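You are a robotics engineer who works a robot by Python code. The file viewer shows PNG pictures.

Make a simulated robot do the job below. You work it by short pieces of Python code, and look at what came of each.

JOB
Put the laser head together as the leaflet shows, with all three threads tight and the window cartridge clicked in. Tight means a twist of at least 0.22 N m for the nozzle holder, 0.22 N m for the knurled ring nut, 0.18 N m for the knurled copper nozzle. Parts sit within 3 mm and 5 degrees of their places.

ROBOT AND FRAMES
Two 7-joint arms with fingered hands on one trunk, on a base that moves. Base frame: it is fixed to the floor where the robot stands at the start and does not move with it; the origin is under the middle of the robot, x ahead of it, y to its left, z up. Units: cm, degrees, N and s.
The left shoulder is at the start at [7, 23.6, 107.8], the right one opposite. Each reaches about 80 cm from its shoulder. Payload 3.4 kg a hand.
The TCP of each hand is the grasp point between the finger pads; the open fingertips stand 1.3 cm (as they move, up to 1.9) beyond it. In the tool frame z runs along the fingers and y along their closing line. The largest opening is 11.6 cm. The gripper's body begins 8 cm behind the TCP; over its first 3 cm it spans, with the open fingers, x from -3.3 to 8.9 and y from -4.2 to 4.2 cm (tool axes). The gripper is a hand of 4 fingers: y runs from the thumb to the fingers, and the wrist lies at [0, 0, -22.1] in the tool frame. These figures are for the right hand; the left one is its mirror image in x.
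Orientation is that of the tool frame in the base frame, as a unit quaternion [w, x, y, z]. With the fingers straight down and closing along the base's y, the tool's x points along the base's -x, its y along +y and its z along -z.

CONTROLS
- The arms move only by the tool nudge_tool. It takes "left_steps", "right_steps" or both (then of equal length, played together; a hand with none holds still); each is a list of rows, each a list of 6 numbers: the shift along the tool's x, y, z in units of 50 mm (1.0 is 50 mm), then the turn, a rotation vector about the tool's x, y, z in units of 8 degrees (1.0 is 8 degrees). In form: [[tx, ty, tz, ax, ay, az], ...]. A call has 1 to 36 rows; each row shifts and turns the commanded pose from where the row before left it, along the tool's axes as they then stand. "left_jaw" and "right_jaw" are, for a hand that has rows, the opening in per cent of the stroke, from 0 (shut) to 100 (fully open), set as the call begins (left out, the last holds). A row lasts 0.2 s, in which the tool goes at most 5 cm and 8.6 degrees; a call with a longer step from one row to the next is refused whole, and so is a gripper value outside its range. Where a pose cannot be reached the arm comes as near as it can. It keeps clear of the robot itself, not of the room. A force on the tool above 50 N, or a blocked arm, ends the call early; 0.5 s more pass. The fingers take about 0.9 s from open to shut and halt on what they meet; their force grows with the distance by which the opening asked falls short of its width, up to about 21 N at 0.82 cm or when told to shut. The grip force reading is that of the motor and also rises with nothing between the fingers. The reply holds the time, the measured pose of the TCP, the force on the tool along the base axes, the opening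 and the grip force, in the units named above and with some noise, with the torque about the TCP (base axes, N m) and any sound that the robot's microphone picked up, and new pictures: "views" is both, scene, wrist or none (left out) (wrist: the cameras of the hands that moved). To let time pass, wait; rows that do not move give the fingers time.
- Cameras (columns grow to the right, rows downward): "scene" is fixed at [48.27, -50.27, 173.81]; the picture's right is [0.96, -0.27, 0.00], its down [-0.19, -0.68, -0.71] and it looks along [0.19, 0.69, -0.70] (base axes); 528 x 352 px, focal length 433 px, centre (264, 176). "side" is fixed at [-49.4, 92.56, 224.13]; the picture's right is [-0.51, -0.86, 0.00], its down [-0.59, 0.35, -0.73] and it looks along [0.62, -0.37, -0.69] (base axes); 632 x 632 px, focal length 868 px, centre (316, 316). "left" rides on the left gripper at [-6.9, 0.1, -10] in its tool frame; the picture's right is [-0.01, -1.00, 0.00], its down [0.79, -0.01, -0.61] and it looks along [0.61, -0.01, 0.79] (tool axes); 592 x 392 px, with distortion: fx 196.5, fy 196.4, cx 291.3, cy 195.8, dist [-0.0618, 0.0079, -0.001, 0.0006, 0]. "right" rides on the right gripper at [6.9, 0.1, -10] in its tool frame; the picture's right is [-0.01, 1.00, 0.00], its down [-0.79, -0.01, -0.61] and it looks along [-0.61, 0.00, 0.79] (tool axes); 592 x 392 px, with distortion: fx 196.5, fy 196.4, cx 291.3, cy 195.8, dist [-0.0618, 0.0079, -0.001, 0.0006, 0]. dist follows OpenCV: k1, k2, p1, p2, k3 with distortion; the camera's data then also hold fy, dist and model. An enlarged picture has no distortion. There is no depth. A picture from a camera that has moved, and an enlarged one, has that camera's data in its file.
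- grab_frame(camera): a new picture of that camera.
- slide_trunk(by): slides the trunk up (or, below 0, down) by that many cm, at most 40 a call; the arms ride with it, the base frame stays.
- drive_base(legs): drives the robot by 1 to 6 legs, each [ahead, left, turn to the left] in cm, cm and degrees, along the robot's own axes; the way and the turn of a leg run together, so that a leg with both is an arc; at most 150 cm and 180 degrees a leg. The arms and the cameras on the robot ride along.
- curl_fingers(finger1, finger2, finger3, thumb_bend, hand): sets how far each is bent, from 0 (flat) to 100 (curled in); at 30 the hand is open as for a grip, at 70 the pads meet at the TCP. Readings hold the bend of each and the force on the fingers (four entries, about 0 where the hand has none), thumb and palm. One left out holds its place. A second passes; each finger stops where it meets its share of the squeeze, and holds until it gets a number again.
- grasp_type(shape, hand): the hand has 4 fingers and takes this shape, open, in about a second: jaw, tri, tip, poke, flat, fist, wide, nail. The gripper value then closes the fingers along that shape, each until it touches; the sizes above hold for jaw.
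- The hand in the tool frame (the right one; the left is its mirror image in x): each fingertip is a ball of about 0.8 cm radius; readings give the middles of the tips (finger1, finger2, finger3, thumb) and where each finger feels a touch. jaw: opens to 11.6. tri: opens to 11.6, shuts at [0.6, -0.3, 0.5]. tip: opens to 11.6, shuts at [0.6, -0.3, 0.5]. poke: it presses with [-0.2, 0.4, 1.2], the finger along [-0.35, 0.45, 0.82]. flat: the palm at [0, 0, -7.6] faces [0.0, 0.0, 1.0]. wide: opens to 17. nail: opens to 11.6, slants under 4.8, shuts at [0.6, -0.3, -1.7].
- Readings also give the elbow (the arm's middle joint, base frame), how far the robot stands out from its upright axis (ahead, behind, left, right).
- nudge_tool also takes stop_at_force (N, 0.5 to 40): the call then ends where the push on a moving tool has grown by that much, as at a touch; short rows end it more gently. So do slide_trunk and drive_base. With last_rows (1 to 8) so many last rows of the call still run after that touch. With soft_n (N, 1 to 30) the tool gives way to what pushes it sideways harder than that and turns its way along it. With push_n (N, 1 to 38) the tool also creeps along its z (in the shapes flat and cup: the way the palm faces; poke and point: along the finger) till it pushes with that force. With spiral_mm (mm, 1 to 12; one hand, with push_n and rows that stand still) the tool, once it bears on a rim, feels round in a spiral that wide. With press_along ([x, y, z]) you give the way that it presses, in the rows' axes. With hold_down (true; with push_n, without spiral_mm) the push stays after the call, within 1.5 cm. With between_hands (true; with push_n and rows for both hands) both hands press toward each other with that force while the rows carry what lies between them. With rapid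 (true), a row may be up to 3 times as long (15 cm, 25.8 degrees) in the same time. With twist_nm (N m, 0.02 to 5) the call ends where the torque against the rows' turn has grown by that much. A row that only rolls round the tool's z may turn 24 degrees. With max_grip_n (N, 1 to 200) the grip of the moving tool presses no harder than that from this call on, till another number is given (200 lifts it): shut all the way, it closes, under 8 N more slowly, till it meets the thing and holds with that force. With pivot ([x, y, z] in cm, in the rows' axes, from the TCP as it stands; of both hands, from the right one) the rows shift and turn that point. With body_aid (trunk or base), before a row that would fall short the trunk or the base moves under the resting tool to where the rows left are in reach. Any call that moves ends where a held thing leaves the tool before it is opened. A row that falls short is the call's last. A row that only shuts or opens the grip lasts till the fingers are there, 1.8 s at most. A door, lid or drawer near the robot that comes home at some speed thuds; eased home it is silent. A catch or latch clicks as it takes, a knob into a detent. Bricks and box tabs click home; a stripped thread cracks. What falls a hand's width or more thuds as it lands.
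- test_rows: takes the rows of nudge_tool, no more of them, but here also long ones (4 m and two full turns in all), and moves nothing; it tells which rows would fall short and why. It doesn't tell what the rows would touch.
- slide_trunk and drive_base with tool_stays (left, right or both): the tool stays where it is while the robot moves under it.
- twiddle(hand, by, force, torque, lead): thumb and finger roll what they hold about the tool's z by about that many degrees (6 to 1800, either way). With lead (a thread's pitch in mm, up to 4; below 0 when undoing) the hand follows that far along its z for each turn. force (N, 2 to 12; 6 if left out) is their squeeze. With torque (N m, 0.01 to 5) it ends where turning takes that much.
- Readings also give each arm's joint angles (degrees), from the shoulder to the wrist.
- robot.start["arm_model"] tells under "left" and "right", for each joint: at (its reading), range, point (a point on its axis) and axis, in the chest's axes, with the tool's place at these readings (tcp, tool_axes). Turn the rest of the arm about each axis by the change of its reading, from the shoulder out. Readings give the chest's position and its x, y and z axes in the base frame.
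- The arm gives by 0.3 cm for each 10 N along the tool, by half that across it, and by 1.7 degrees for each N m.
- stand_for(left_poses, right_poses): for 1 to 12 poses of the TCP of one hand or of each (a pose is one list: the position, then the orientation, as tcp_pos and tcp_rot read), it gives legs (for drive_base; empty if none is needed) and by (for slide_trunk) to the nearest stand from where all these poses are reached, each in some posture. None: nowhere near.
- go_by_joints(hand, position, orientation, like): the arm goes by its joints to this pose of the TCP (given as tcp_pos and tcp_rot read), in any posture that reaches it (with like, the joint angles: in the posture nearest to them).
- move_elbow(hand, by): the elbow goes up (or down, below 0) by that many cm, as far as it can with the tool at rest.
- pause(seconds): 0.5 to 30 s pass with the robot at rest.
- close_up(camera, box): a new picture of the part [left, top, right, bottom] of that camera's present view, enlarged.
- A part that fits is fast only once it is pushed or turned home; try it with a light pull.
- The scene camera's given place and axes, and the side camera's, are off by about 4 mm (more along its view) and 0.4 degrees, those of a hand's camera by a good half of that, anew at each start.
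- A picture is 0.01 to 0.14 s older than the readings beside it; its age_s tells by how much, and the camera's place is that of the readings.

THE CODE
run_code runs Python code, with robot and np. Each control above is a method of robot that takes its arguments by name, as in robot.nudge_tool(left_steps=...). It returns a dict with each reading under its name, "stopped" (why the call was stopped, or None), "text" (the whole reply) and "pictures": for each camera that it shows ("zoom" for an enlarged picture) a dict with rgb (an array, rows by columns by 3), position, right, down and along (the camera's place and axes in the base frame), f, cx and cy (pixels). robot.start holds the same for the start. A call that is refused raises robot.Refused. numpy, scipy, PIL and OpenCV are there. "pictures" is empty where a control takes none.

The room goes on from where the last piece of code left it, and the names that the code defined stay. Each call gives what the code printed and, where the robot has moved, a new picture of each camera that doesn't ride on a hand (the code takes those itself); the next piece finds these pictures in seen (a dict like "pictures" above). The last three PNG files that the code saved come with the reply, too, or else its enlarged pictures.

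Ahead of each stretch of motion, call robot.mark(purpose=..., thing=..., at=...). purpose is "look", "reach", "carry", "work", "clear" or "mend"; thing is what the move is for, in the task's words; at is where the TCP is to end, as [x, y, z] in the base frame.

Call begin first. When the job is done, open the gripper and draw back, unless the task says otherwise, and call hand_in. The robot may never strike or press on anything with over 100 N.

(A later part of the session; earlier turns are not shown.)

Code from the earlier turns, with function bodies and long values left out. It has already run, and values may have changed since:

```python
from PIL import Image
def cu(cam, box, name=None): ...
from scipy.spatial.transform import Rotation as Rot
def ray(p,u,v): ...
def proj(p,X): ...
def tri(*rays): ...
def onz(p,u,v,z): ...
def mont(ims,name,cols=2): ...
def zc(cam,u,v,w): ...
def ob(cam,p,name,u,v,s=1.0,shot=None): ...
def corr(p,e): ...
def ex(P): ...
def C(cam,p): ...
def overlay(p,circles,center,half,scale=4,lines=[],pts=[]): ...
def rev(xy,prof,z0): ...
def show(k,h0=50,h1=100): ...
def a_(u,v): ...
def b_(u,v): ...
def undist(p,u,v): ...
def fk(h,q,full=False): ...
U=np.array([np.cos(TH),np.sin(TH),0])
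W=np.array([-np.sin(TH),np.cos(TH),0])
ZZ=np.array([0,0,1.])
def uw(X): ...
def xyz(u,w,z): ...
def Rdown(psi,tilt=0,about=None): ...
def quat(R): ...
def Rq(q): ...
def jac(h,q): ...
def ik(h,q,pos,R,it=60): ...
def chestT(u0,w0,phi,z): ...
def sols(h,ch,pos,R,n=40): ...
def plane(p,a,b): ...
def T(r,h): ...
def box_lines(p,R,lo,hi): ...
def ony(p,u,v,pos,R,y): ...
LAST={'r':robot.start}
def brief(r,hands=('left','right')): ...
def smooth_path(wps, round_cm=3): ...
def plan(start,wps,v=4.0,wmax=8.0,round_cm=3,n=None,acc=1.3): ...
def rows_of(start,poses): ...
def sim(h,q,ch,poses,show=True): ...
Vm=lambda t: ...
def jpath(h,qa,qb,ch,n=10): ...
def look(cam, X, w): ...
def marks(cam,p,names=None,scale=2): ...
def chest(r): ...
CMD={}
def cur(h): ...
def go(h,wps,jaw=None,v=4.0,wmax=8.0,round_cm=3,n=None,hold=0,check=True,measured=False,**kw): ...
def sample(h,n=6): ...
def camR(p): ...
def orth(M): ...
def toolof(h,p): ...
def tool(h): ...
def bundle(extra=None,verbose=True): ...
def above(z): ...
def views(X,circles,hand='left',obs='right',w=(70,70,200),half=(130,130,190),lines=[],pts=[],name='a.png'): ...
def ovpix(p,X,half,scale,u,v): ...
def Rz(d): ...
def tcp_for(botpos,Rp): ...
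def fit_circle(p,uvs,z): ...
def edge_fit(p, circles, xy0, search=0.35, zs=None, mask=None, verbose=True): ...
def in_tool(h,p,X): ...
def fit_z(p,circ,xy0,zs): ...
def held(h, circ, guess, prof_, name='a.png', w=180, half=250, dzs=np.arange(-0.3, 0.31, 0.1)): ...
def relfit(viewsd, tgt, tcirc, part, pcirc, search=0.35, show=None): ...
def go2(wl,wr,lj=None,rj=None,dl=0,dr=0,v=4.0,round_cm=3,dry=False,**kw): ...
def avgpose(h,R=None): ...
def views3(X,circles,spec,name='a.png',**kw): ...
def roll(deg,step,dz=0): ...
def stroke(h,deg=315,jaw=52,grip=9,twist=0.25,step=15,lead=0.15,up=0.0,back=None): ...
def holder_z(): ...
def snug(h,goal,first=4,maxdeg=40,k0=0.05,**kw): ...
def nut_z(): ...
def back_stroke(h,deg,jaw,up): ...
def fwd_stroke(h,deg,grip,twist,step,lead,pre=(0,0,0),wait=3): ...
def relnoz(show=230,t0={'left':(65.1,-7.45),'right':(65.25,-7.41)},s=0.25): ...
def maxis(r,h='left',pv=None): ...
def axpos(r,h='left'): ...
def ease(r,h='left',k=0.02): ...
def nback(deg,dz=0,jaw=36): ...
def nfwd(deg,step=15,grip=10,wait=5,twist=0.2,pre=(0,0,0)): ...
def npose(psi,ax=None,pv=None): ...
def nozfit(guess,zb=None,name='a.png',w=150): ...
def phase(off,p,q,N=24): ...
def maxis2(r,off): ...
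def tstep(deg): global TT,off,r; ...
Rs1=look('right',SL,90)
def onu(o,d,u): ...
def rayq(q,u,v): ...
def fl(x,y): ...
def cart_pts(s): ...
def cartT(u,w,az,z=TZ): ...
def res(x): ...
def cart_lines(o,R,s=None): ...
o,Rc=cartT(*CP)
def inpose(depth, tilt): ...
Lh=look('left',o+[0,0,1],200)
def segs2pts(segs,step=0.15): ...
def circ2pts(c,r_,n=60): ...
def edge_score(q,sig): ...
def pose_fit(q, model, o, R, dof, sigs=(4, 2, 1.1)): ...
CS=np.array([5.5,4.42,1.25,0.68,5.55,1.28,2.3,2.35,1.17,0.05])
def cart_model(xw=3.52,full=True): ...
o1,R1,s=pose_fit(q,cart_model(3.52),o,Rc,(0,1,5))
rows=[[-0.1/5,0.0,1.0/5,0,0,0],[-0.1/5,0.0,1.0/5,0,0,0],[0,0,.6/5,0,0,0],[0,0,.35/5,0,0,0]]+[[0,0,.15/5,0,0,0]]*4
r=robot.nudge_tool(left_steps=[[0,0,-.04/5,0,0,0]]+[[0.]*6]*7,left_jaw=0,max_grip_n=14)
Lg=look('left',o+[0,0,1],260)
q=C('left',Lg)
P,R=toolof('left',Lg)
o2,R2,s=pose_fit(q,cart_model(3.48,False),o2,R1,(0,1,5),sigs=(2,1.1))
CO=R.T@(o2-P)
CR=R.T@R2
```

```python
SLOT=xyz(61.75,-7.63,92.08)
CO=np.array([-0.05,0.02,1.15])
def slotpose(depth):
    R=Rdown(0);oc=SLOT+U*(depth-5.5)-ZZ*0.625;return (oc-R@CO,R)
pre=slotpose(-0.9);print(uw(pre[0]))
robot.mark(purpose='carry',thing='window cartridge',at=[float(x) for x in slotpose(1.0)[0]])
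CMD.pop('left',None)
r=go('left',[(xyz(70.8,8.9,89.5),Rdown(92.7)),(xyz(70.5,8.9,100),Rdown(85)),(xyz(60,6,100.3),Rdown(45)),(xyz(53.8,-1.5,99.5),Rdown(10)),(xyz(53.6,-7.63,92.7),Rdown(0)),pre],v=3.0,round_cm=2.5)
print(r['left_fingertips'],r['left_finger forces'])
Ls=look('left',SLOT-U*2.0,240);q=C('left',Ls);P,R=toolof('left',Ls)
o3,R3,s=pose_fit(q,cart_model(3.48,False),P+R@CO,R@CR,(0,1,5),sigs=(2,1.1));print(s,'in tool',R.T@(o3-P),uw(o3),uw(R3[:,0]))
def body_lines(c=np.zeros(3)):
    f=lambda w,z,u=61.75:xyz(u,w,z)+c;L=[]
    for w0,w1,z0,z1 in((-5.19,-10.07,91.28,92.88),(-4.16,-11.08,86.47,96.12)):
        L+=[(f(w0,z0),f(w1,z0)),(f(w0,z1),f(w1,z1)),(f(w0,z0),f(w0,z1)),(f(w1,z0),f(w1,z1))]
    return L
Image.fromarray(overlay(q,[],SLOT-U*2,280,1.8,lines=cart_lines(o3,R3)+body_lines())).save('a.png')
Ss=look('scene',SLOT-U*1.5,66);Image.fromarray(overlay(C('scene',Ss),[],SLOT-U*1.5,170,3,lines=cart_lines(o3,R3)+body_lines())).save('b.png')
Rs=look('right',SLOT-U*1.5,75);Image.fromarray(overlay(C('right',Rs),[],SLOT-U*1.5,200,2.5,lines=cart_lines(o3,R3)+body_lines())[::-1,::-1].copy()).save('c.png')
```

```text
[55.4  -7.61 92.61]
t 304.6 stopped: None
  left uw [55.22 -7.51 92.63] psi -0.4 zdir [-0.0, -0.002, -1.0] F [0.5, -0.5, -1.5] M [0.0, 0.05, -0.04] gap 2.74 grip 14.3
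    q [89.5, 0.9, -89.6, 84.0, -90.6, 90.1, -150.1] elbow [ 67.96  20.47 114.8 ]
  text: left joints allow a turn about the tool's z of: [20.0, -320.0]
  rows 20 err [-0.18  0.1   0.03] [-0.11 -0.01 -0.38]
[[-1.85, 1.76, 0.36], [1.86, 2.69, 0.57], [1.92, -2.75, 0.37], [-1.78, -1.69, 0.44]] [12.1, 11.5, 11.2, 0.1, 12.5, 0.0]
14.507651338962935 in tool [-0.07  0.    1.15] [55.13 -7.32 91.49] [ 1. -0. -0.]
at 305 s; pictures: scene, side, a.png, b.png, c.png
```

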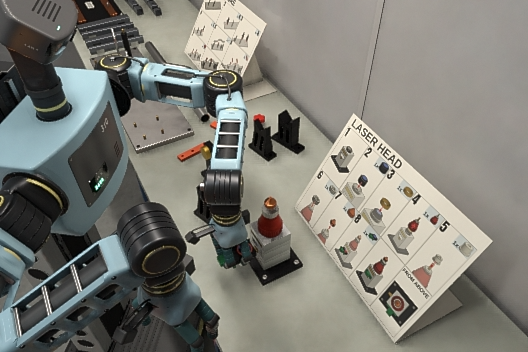

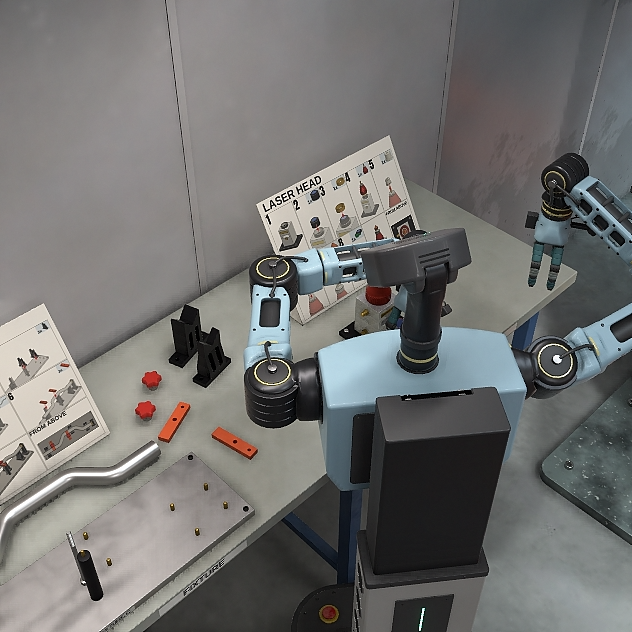

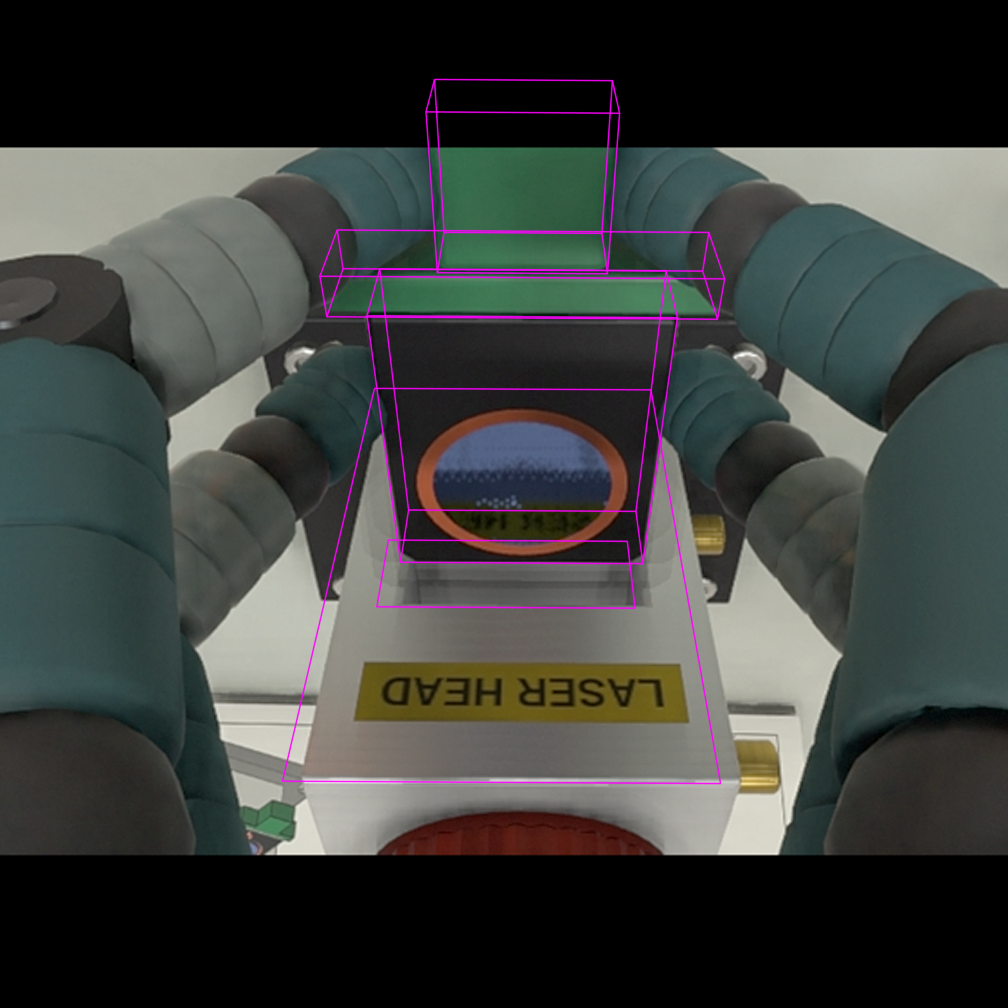

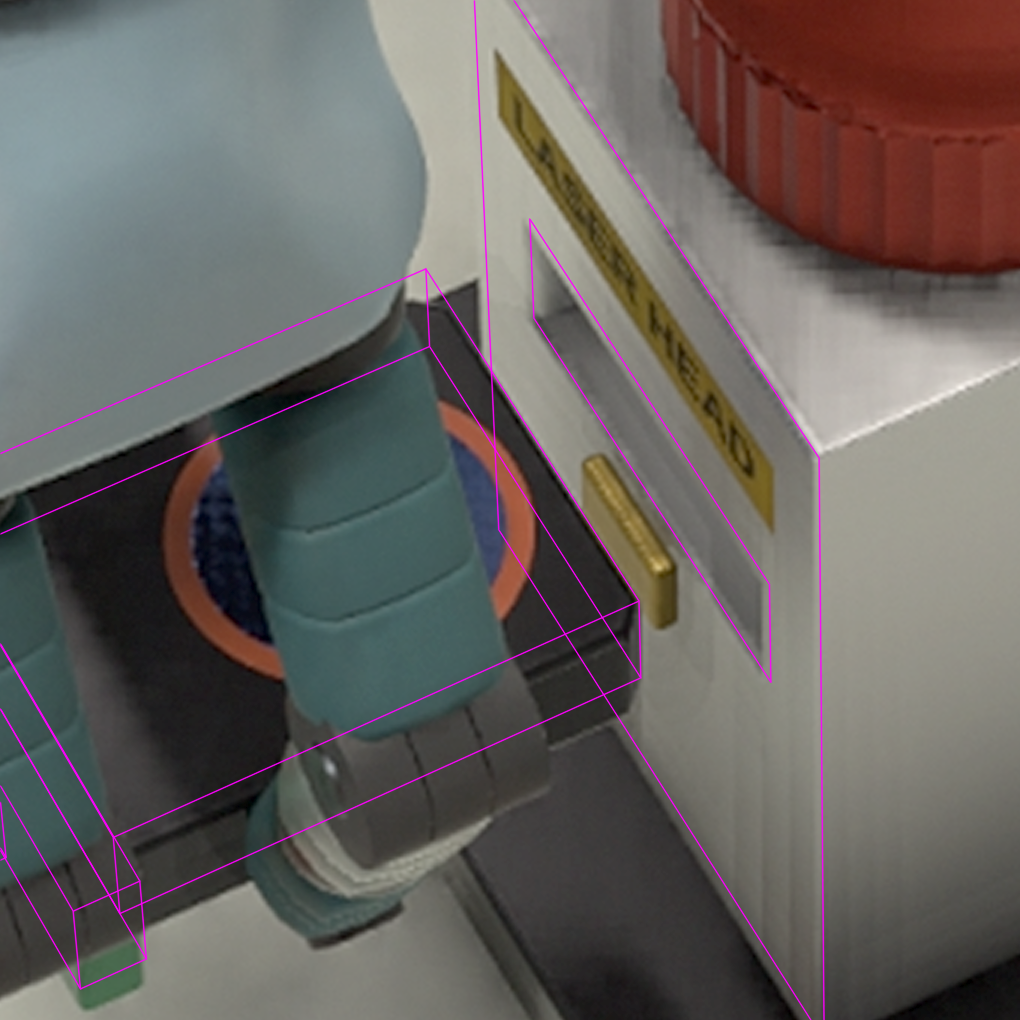

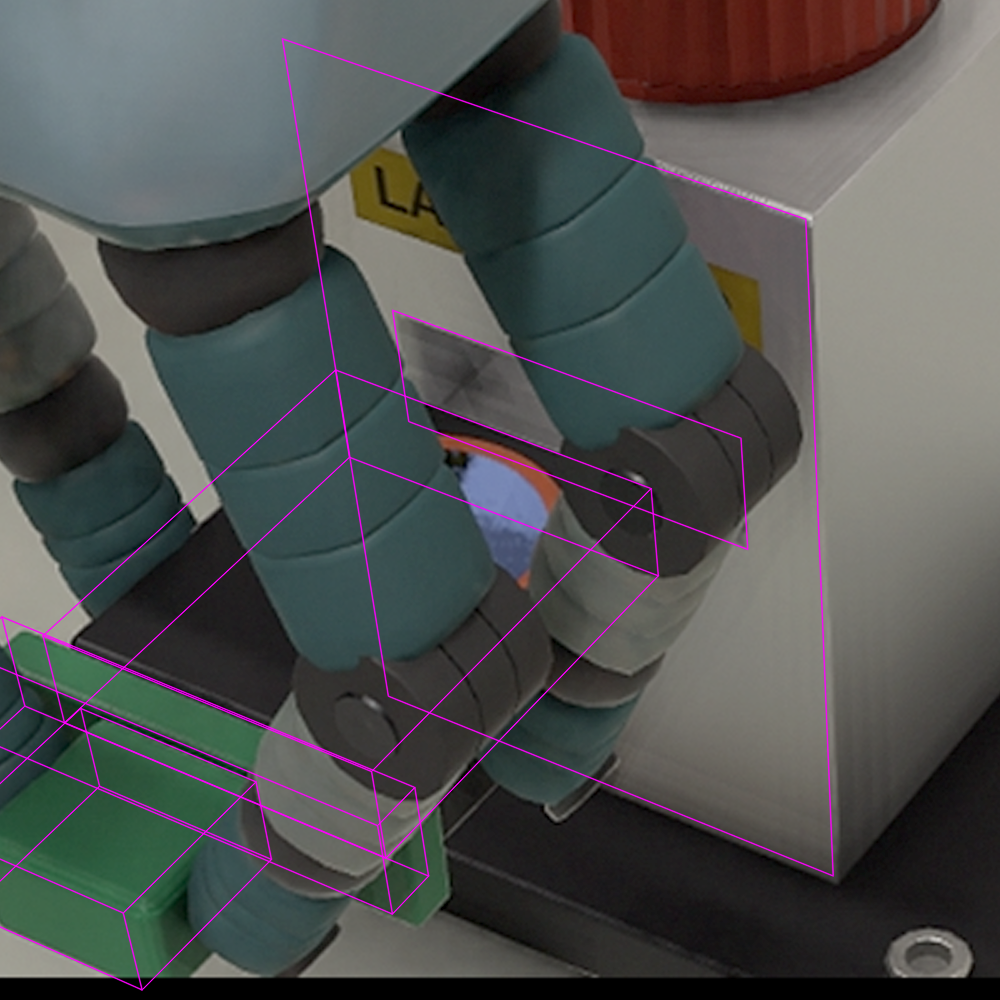

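```python
qq=C('right',Rs1);lab=[uw(onu(*rayq(qq,*fl(*pt)),61.66)) for pt in((405,265),(793,274),(790,326),(409,317))];print(lab)
lw=(lab[0][1]+lab[3][1]-lab[1][1]-lab[2][1])/4;lz1=(lab[0][2]+lab[1][2])/2-92.08-0.02;lz0=(lab[2][2]+lab[3][2])/2-92.08-0.02;print(lw,lz0,lz1)
RB=np.stack([U,W,ZZ],1)
def body_model(kind):
    s=[((0,-3.3,4.04),(0,3.3,4.04)),((0,-lw,lz0),(0,lw,lz0)),((0,-lw,lz1),(0,lw,lz1)),((0,-2.4,.8),(0,2.4,.8))]
    s+=[((0,y,lz0),(0,y,lz1)) for y in(lw,-lw)]*3
    if kind=='left': s+=[((0,y,-1.5),(0,y,3.9)) for y in(3.46,-3.46)]+[((0,y,0),(0,y,.8)) for y in(2.44,-2.44)]*2
    else: s+=[((0,-3.46,-5),(0,-3.46,3.9)),((0,-3.46,4.04),(2,-3.46,4.04)),((0,-2.4,-.8),(0,2.4,-.8))]+[((0,y,-.8),(0,y,.8)) for y in(2.44,-2.44)]*2
    return segs2pts(s,0.1)
def relslot(pics,oc,Rcw,show=True):
    Ls,Ss=pics;q=C('left',Ls);P,R=toolof('left',Ls)
    oc_,Rc_,s=pose_fit(q,cart_model(3.48,False),P+R@CO,R@CR,(0,1,5),sigs=(2,1.1))
    ob,Rb_,sb=pose_fit(q,body_model('left'),SLOT+W*((oc_-SLOT)@W),RB,(0,1,2,5),sigs=(3,2,1.1))
    nose=oc_+Rc_@[5.5,0,0.625];print('left: nose-slot',Rb_.T@(nose-ob),'yaw rel %.2f'%np.degrees(np.arctan2(Rc_[:,0]@Rb_[:,1],Rc_[:,0]@Rb_[:,0])),'scores %.1f %.1f'%(s,sb),'slot',uw(ob))
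    dl=nose+[0,0,.6]-q['position'];r1=(nose-ob,dl/np.linalg.norm(dl))
    im1=overlay(q,[],ob-U*1.5,200,1.75,lines=cart_lines(oc_,Rc_)+body_lines(ob-SLOT))
    q=C('scene',Ss);ob2,_,sb=pose_fit(q,body_model('scene'),SLOT,RB,(0,1),sigs=(2,1.1))
    P2,T2=circ2pts((3.48,0,1.26),1.75);P3,T3=circ2pts((3.48,0,1.26),1.5);P1,T1=segs2pts([((5.5,-1.9,1.25),(5.5,1.9,1.25)),((4,-2.21,0),(5.2,-2.21,0))])
    oc2,Rc2,s=pose_fit(q,(np.vstack([P1,P2,P3]),np.vstack([T1,T2,T3])),oc_-(ob-SLOT),Rc_,(0,1),sigs=(4,2,1.1))
    nose2=oc2+Rc2@[5.5,0,0.625];print('scene: nose-slot',uw(nose2-ob2),'scores %.1f %.1f'%(s,sb))
    ds=nose2-q['position'];r2=(nose2-ob2,ds/np.linalg.norm(ds))
    im2=overlay(q,[(*(oc2+Rc2@[3.48,0,1.26]),1.75)],SLOT-U*1.5,140,2.5,lines=cart_lines(oc2,Rc2)+body_lines(ob2-SLOT))
    mont([im1,im2],'a.png',2);Xr,e=tri(r1,r2);print('both: nose-slot',uw(Xr),np.round(e,3));return Xr,r1[0]
dX,d1=relslot((Ls,Ss),None,None)
```

```text
[array([61.66, -4.83, 95.15]), array([ 61.66, -10.4 ,  95.15]), array([ 61.66, -10.43,  94.05]), array([61.66, -4.83, 94.06])]
2.7907278177671277 1.9577679675672033 3.0507988328116613
left: nose-slot [-1.01 -0.01  0.01] yaw rel -0.08 scores 14.5 12.4 slot [61.65 -7.32 92.08]
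scene: nose-slot [-1.06  0.03  0.01] scores 10.6 10.5
both: nose-slot [-1.08 -0.01  0.07] [0.01 0.01]
at 305 s; pictures: a.png
```

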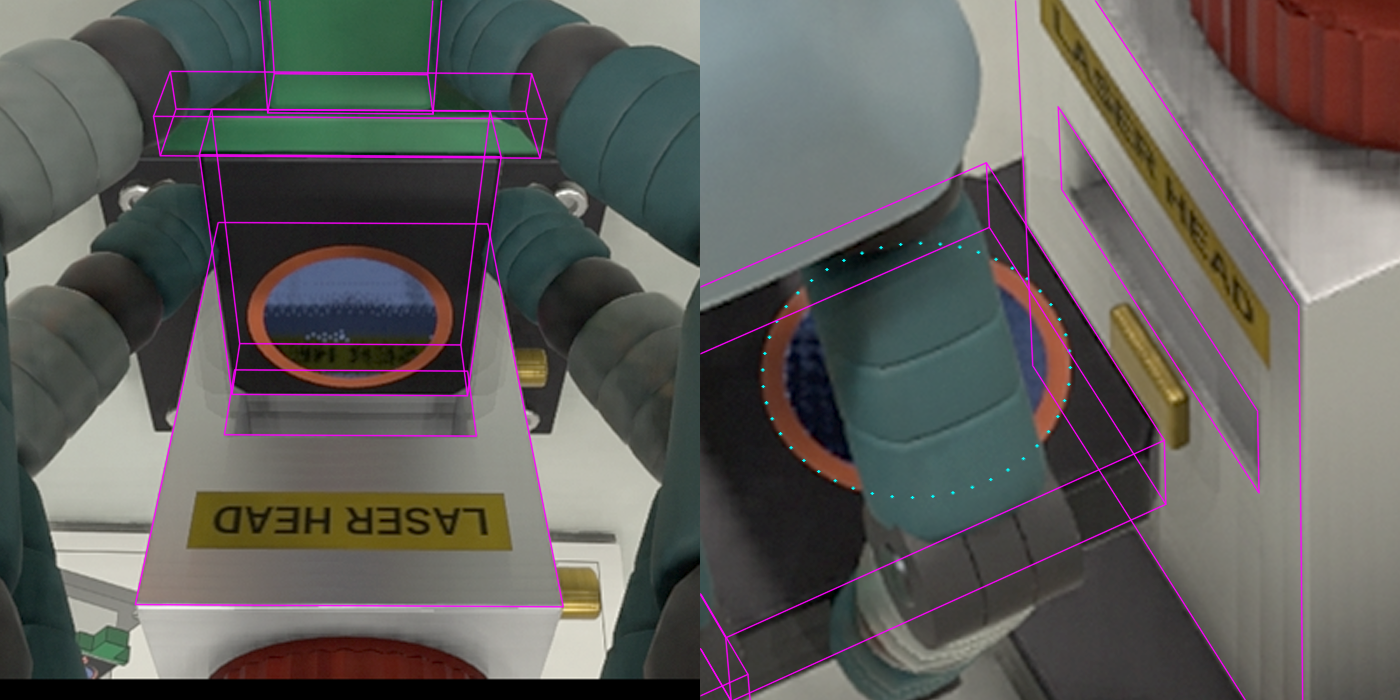

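```python
robot.mark(purpose='work',thing='window cartridge',at=[float(x) for x in xyz(61.4,-7.63,93.6)])
rows=[[.5/5,0,.04/5,0,0,0]]+[[x/5,0,0,0,0,0] for x in(.4,.3,.3,.4,.4)]
r=robot.nudge_tool(left_steps=rows,stop_at_force=3);brief(r,('left',))
if r['stopped']: CMD.pop('left',None)
else: CMD['left']=(CMD['left'][0]+CMD['left'][1]@np.array([2.3,0,.04]),CMD['left'][1])
print(r['left_finger forces'])
Ls=look('left',SLOT-U*2.0,240);Image.fromarray(Ls['rgb'][::-1,::-1]).resize((1184,786),Image.LANCZOS).save('a.png')
Ss=look('scene',SLOT+[0,0,5],110);Image.fromarray(Ss['rgb']).resize((1056,704),Image.LANCZOS).save('b.png')
```

```text
t 306.3 stopped: stopped in row 6 (left hand): the force on the tool changed by as much as was asked; the commanded pose now lies on the row's line, as far along as the tool got
  left uw [56.77 -7.58 92.54] psi -0.1 zdir [-0.0, -0.002, -1.0] F [0.4, 1.3, -0.6] M [0.0, 0.01, 0.09] gap 2.75 grip 14.1
    q [89.5, 2.0, -89.7, 82.8, -90.6, 90.0, -152.1] elbow [ 67.93  21.06 114.8 ]
  text: left joints allow a turn about the tool's z of: [10.0, -320.0] | stopped in row 6 (left hand): the force on the tool changed by as much as was asked; the commanded pose now lies on the row's line, as far along as the tool got
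[12.3, 11.4, 12.0, 0.0, 12.5, 0.0]
at 306 s; pictures: scene, side, a.png, b.png
```

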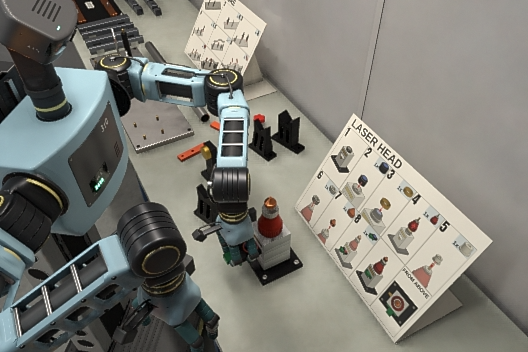

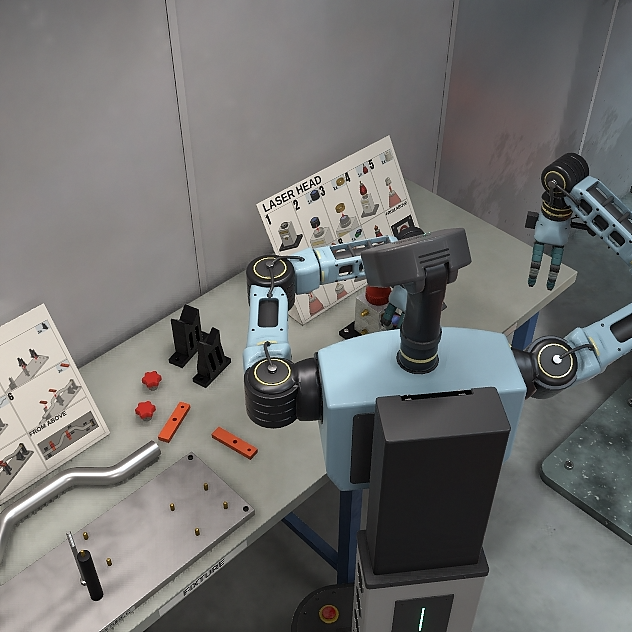

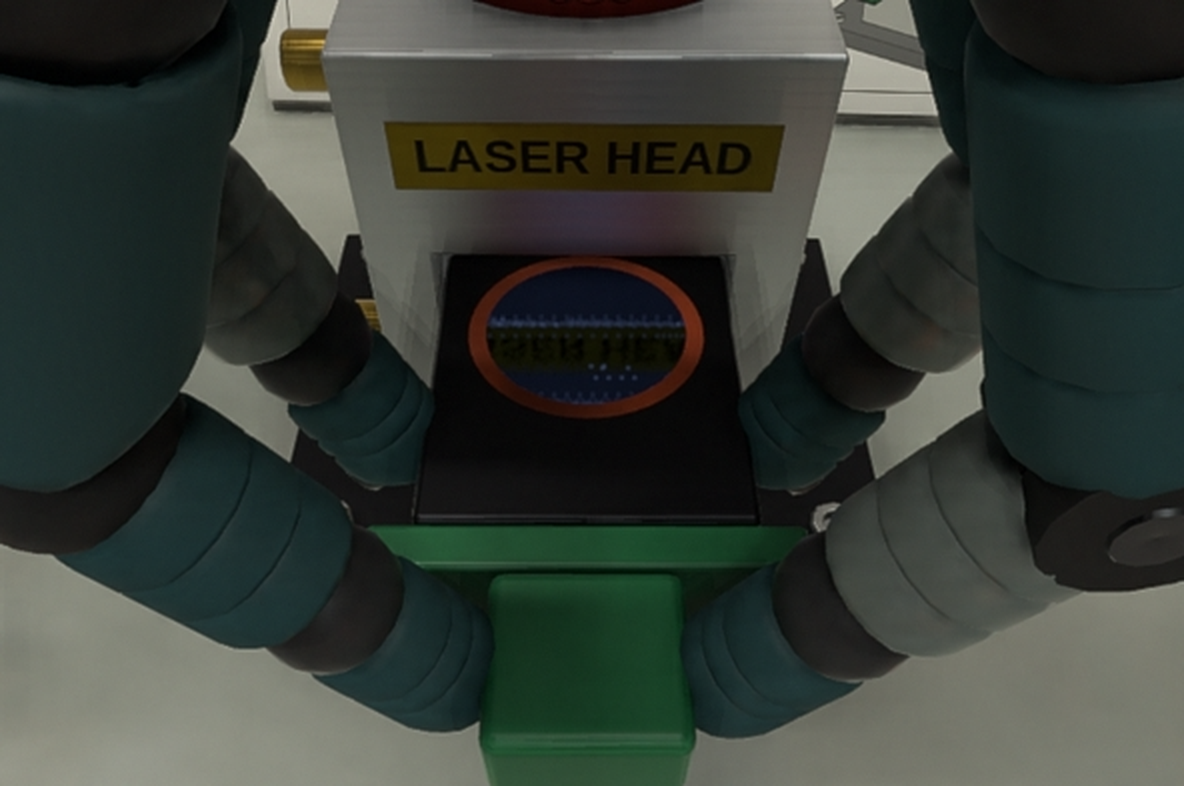

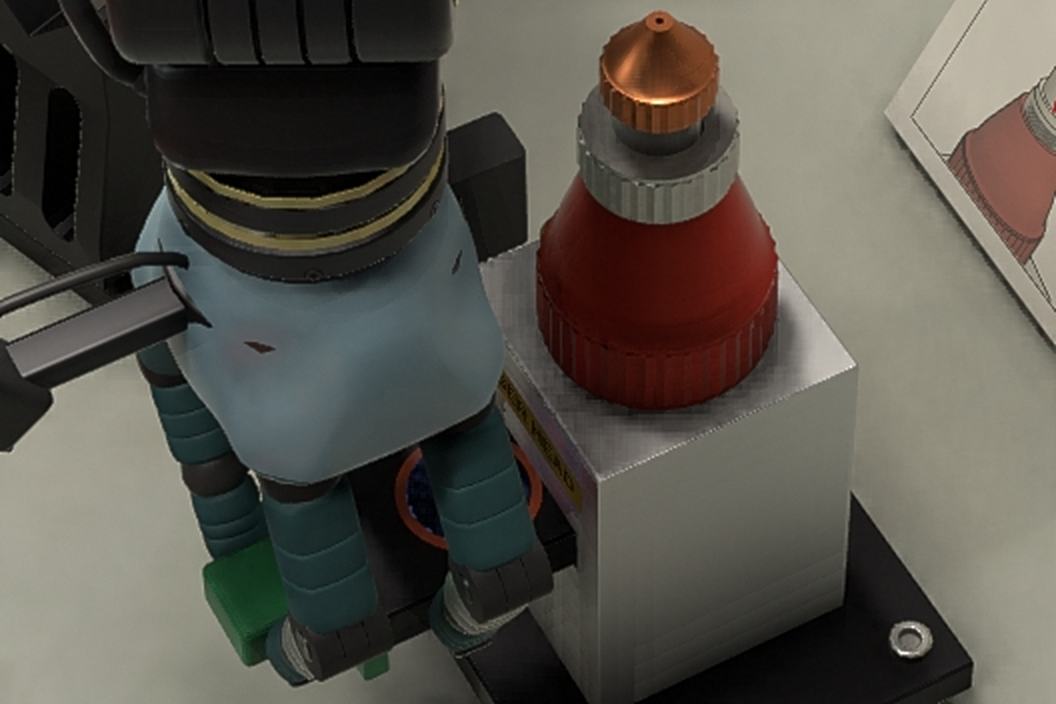

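```python
q=C('left',Ls);P,R=toolof('left',Ls)
def cart_model2(xmax):
    Pn,Tn=cart_model(3.48,False);k=Pn[:,0]<xmax;return Pn[k],Tn[k]
def leftrel(Ls,xmax,CO_=None):
    q=C('left',Ls);P,R=toolof('left',Ls)
    oc_,Rc_,s=pose_fit(q,cart_model2(xmax),P+R@CO,R@CR,(0,1,5),sigs=(2,1.1))
    ob,Rb_,sb=pose_fit(q,body_model('left'),SLOT+W*((oc_-SLOT)@W),RB,(0,1,2,5),sigs=(3,2,1.1))
    nose=oc_+Rc_@[5.5,0,0.625];print('in tool',R.T@(oc_-P),'nose-slot',Rb_.T@(nose-ob),'yaw rel %.2f'%np.degrees(np.arctan2(Rc_[:,0]@Rb_[:,1],Rc_[:,0]@Rb_[:,0])),'scores %.1f %.1f'%(s,sb))
    return overlay(q,[],ob-U*1.,150,3.3,lines=cart_lines(oc_,Rc_)+body_lines(ob-SLOT))
Image.fromarray(leftrel(Ls,5.0)[::-1,::-1].copy()).save('a.png')
Lz=look('left',SLOT+[0,0,.5],100);Image.fromarray((255*(Lz['rgb'][::-1,::-1]/255)**0.55).astype(np.uint8)).resize((1184,786),Image.LANCZOS).save('b.png')
Sz=look('scene',SLOT-W*1.5,45);Image.fromarray((255*(Sz['rgb']/255)**0.6).astype(np.uint8)).resize((1056,704),Image.LANCZOS).save('c.png')
```

```text
in tool [-0.05  0.01  1.15] nose-slot [ 0.47 -0.03 -0.03] yaw rel 0.51 scores 12.7 13.0
at 306 s; pictures: a.png, b.png, c.png
```

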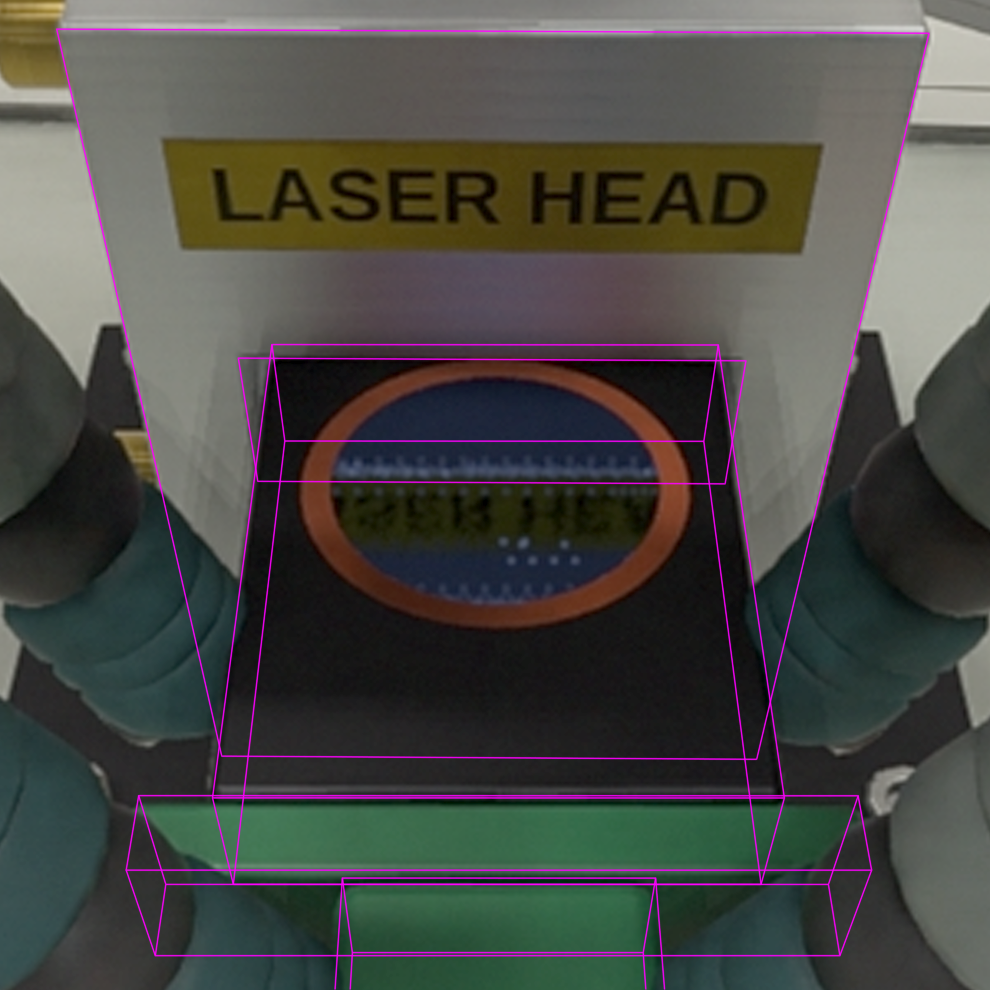

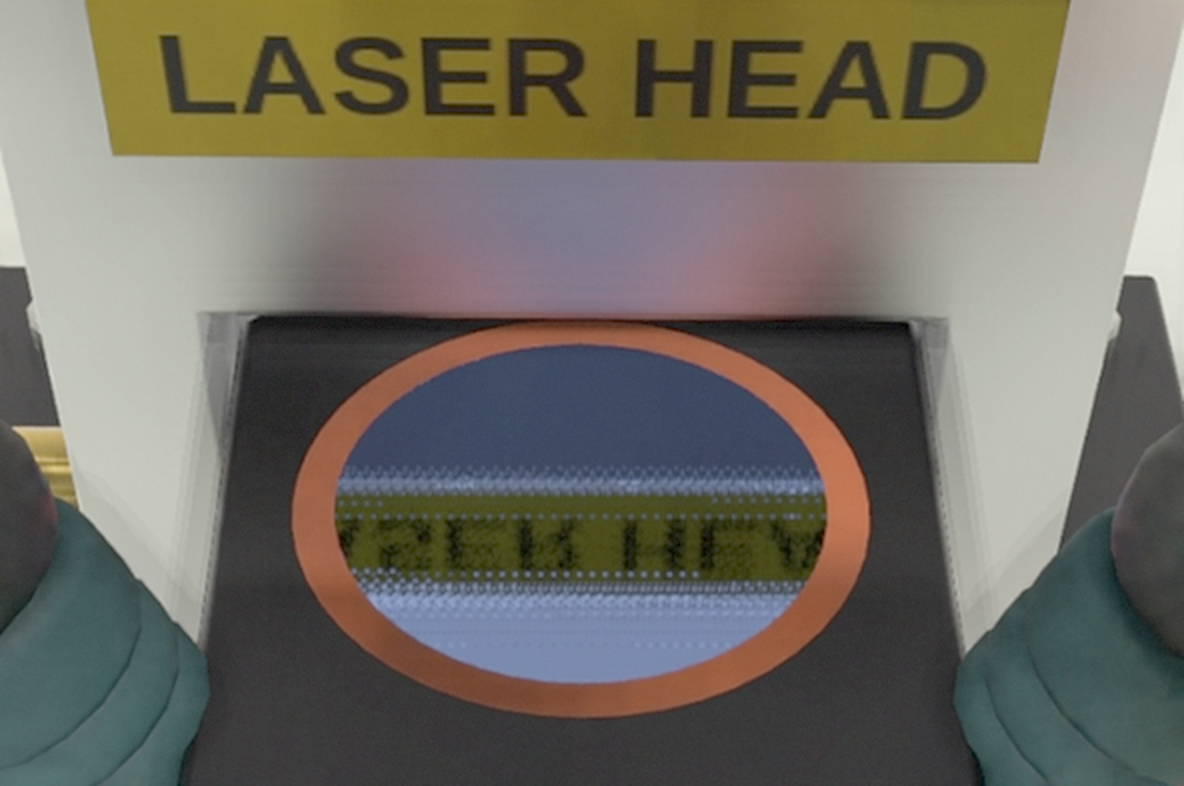

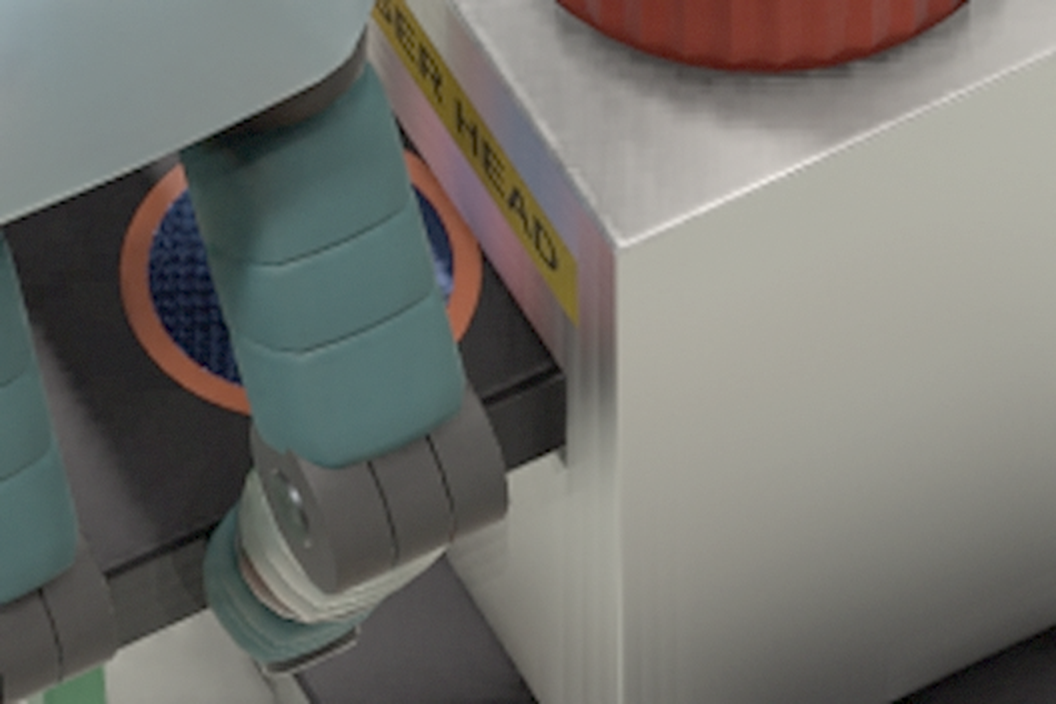

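```python
rows=[[0.1/5,-0.1/5,0,0,0,0],[.25/5,0,0,0,0,0],[.25/5,0,0,0,0,0],[.15/5,0,0,0,0,0],[0.]*6,[0.]*6]
r=robot.nudge_tool(left_steps=rows,stop_at_force=6);brief(r,('left',));CMD.pop('left',None)
print(r['left_finger forces'],r.get('left_mean force'))
Ls=look('left',SLOT-U*2.0,240);Image.fromarray(leftrel(Ls,4.2)[::-1,::-1].copy()).save('a.png')
Ss=look('scene',SLOT+[0,0,5],110);Image.fromarray(Ss['rgb']).resize((1056,704),Image.LANCZOS).save('b.png')
```

```text
t 307.7 stopped: None
  left uw [57.41 -7.33 92.56] psi -0.3 zdir [-0.002, -0.002, -1.0] F [-0.1, 0.1, -0.9] M [-0.03, 0.02, 0.0] gap 2.75 grip 13.7
    q [89.5, 2.8, -89.7, 82.6, -90.6, 90.0, -153.3] elbow [ 68.82  21.41 114.9 ]
  text: left joints allow a turn about the tool's z of: [10.0, -320.0]
[12.2, 11.9, 11.6, 0.0, 12.5, 0.1] [-0.51, -0.43, 0.13]
in tool [-0.05  0.    1.15] nose-slot [ 1.25  0.01 -0.03] yaw rel 0.02 scores 11.8 12.2
at 308 s; pictures: scene, side, a.png, b.png
```

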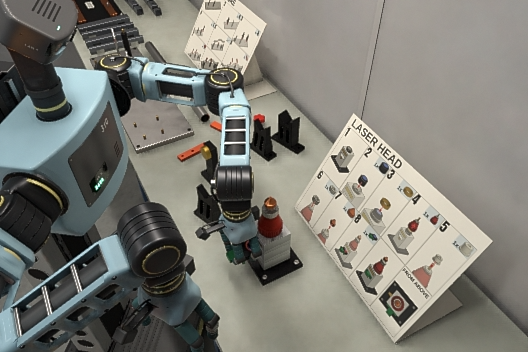

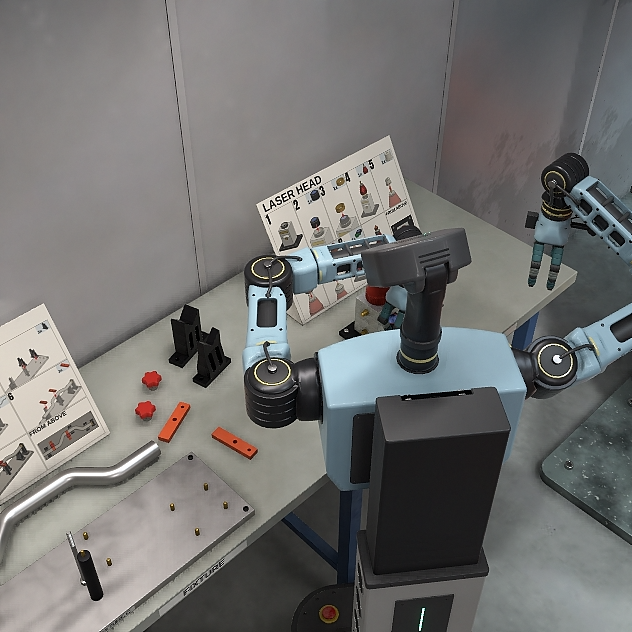

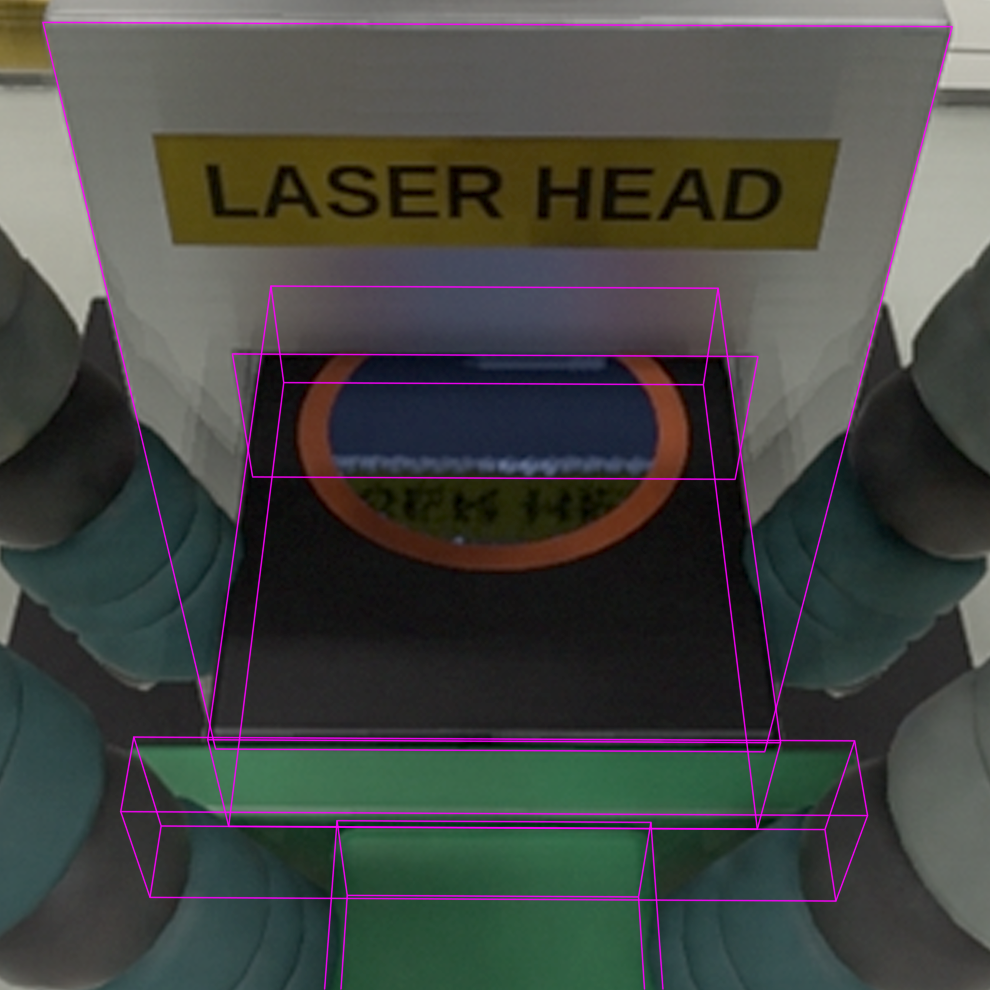

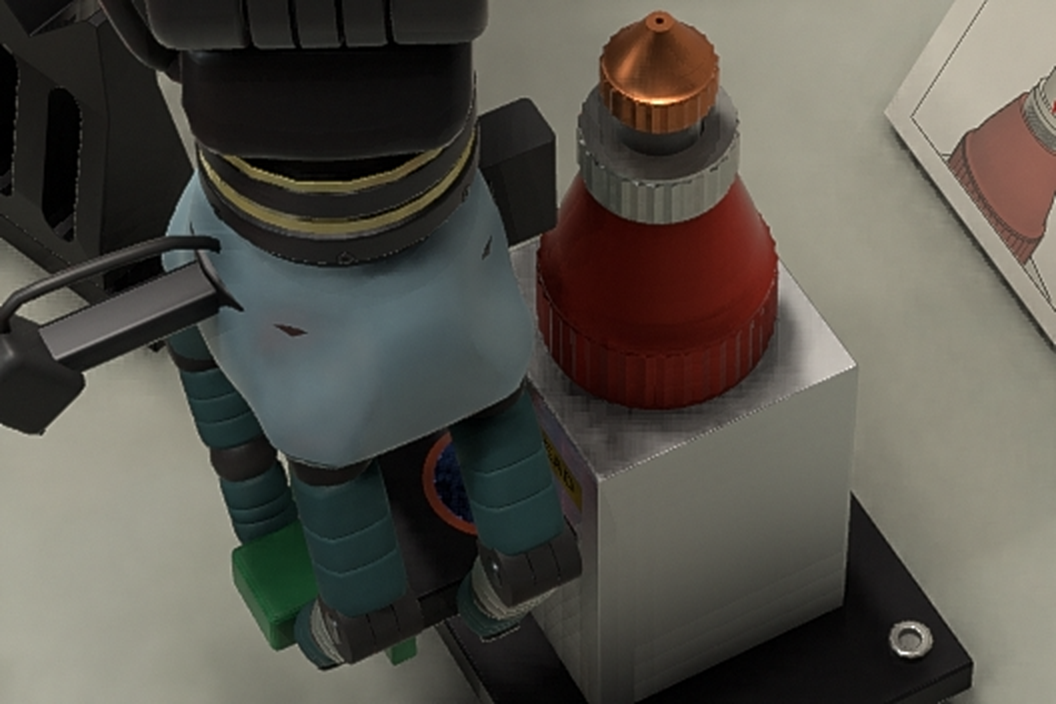

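```python
r=robot.curl_fingers(finger2=34,finger3=34,hand='left');brief(r,('left',))
print(r['left_fingertips'],r['left_finger forces'],r['left_bend'])
Ls=look('left',SLOT-U*2.0,240);Image.fromarray(leftrel(Ls,4.2)[::-1,::-1].copy()).save('a.png')
```

```text
t 308.8 stopped: None
  left uw [57.41 -7.33 92.57] psi -0.3 zdir [-0.002, -0.002, -1.0] F [0.1, 0.7, 0.2] M [0.0, 0.0, 0.03] gap 1.92 grip 12.5
    q [89.5, 2.8, -89.7, 82.6, -90.6, 90.0, -153.3] elbow [ 68.82  21.41 114.9 ]
[[-1.85, 1.76, 0.36], [1.89, 4.84, 0.5], [1.9, -4.92, 0.45], [-1.78, -1.69, 0.44]] [12.1, 0.1, 0.0, 0.1, 12.0, 0.0] [64.0, 43.0, 42.0, 63.0]
in tool [-0.06  0.    1.15] nose-slot [ 1.26  0.02 -0.03] yaw rel 0.16 scores 11.6 12.8
at 309 s; pictures: scene, side, a.png
```

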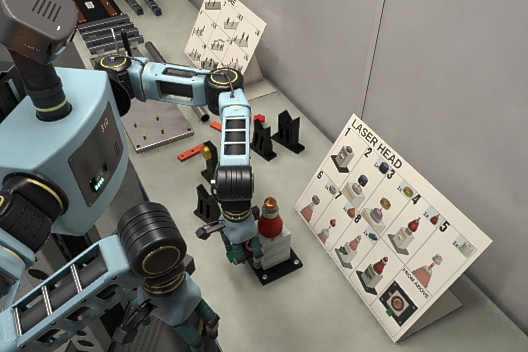

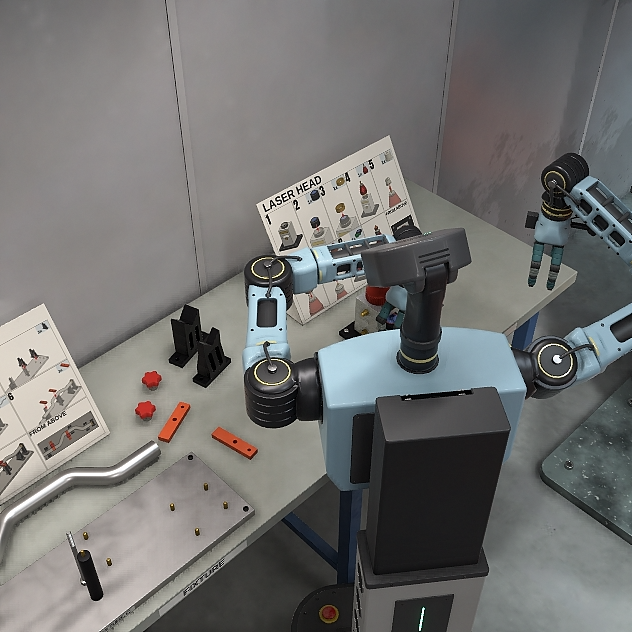

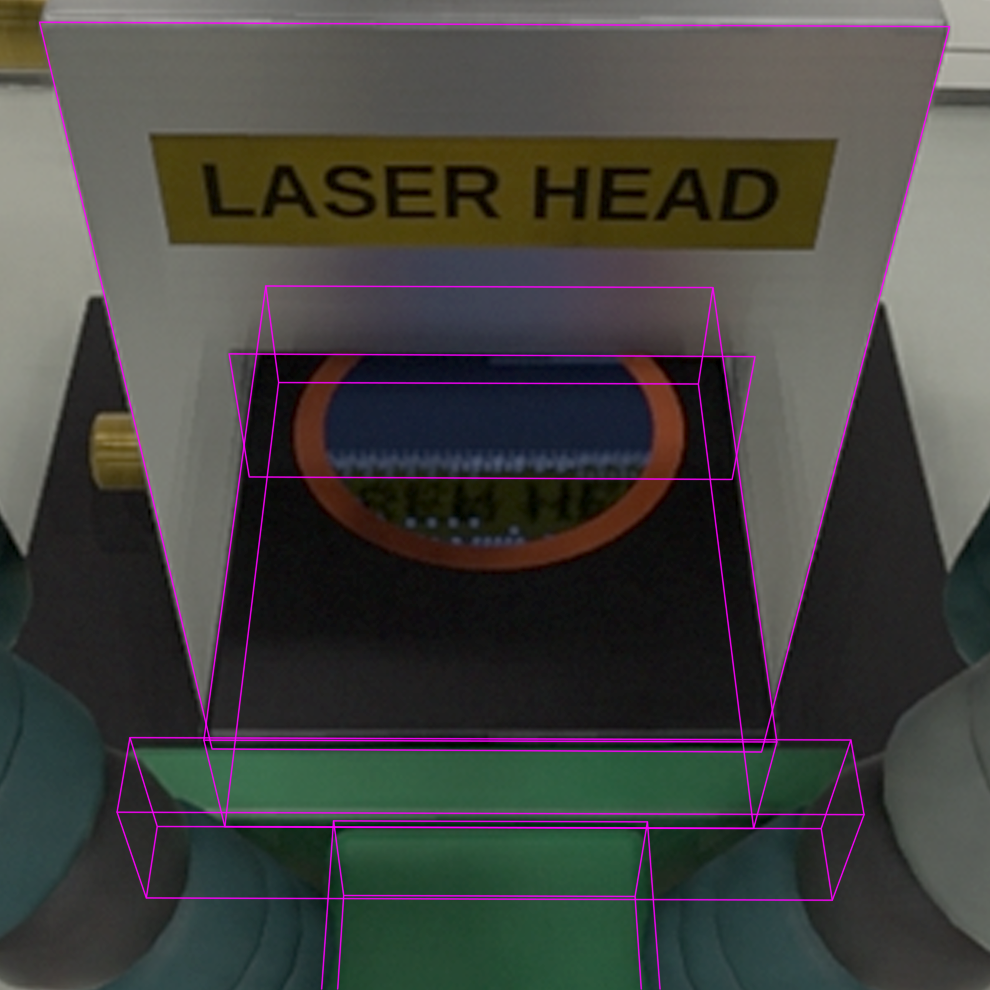

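```python
PINT=np.array([-1.85,0,0.42]);s0=(T(r,'left')[0],Rdown(0));pin0=s0[0]+s0[1]@PINT
def ipose(adv,tilt): R=Rdown(0,tilt);return (pin0+U*adv-R@PINT,R)
sched=[(0.1,2.5),(0.35,6.5),(0.65,11),(1.0,15.5),(1.35,20),(1.7,24),(2.05,27.5),(2.35,30.5),(2.6,32)]
ps=[ipose(*x) for x in sched];rows=rows_of(s0,ps)+[[0.]*6]*2
t=robot.test_rows(left_steps=rows_of(s0,ps+[ipose(5,32)]));print(t['text'])
assert 'every row is in reach' in t['text']
r=robot.nudge_tool(left_steps=rows,stop_at_force=7);brief(r,('left',))
print(r['left_fingertips'],r['left_finger forces'],r.get('left_mean force'))
p_,R_=T(r,'left');print('pinch',uw(p_+R_@PINT),'from',uw(pin0))
Ls=look('left',SLOT-U*1.0,240);Image.fromarray((255*(Ls['rgb'][::-1,::-1]/255)**0.7).astype(np.uint8)).resize((1184,786),Image.LANCZOS).save('a.png')
Ss=look('scene',SLOT+[0,0,5],110);Image.fromarray(Ss['rgb']).resize((1056,704),Image.LANCZOS).save('b.png')
```

```text
every row is in reach
left fingertips at the last pose, as now bent (base frame): [[61.0, 5.1, 92.2], [64.9, 2.8, 94.1], [62.7, 12.3, 94.1], [60.3, 8.4, 92.2]]
t 311.4 stopped: stopped in row 10 (left hand): the force on the tool changed by as much as was asked; the commanded pose now lies on the row's line, as far along as the tool got
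  left uw [59.08 -7.51 93.61] psi -0.4 zdir [0.507, -0.003, -0.862] F [-2.0, -1.7, -0.8] M [0.0, 0.08, -0.02] gap 1.9 grip 12.1
    q [98.5, -8.2, -101.1, 86.1, -104.0, 98.0, -140.0] elbow [ 64.64  17.77 118.59]
  text: left joints allow a turn about the tool's z of: [30.0, -320.0] | stopped in row 10 (left hand): the force on the tool changed by as much as was asked; the commanded pose now lies on the row's line, as far along as the tool got
[[-1.85, 1.76, 0.36], [1.96, 4.91, 0.48], [1.85, -5.01, 0.42], [-1.96, -1.68, 0.34]] [12.4, 0.0, 0.0, 0.0, 12.3, 0.0] None
pinch [57.7  -7.5  92.31] from [55.56 -7.33 92.15]
at 311 s; pictures: scene, side, a.png, b.png
```

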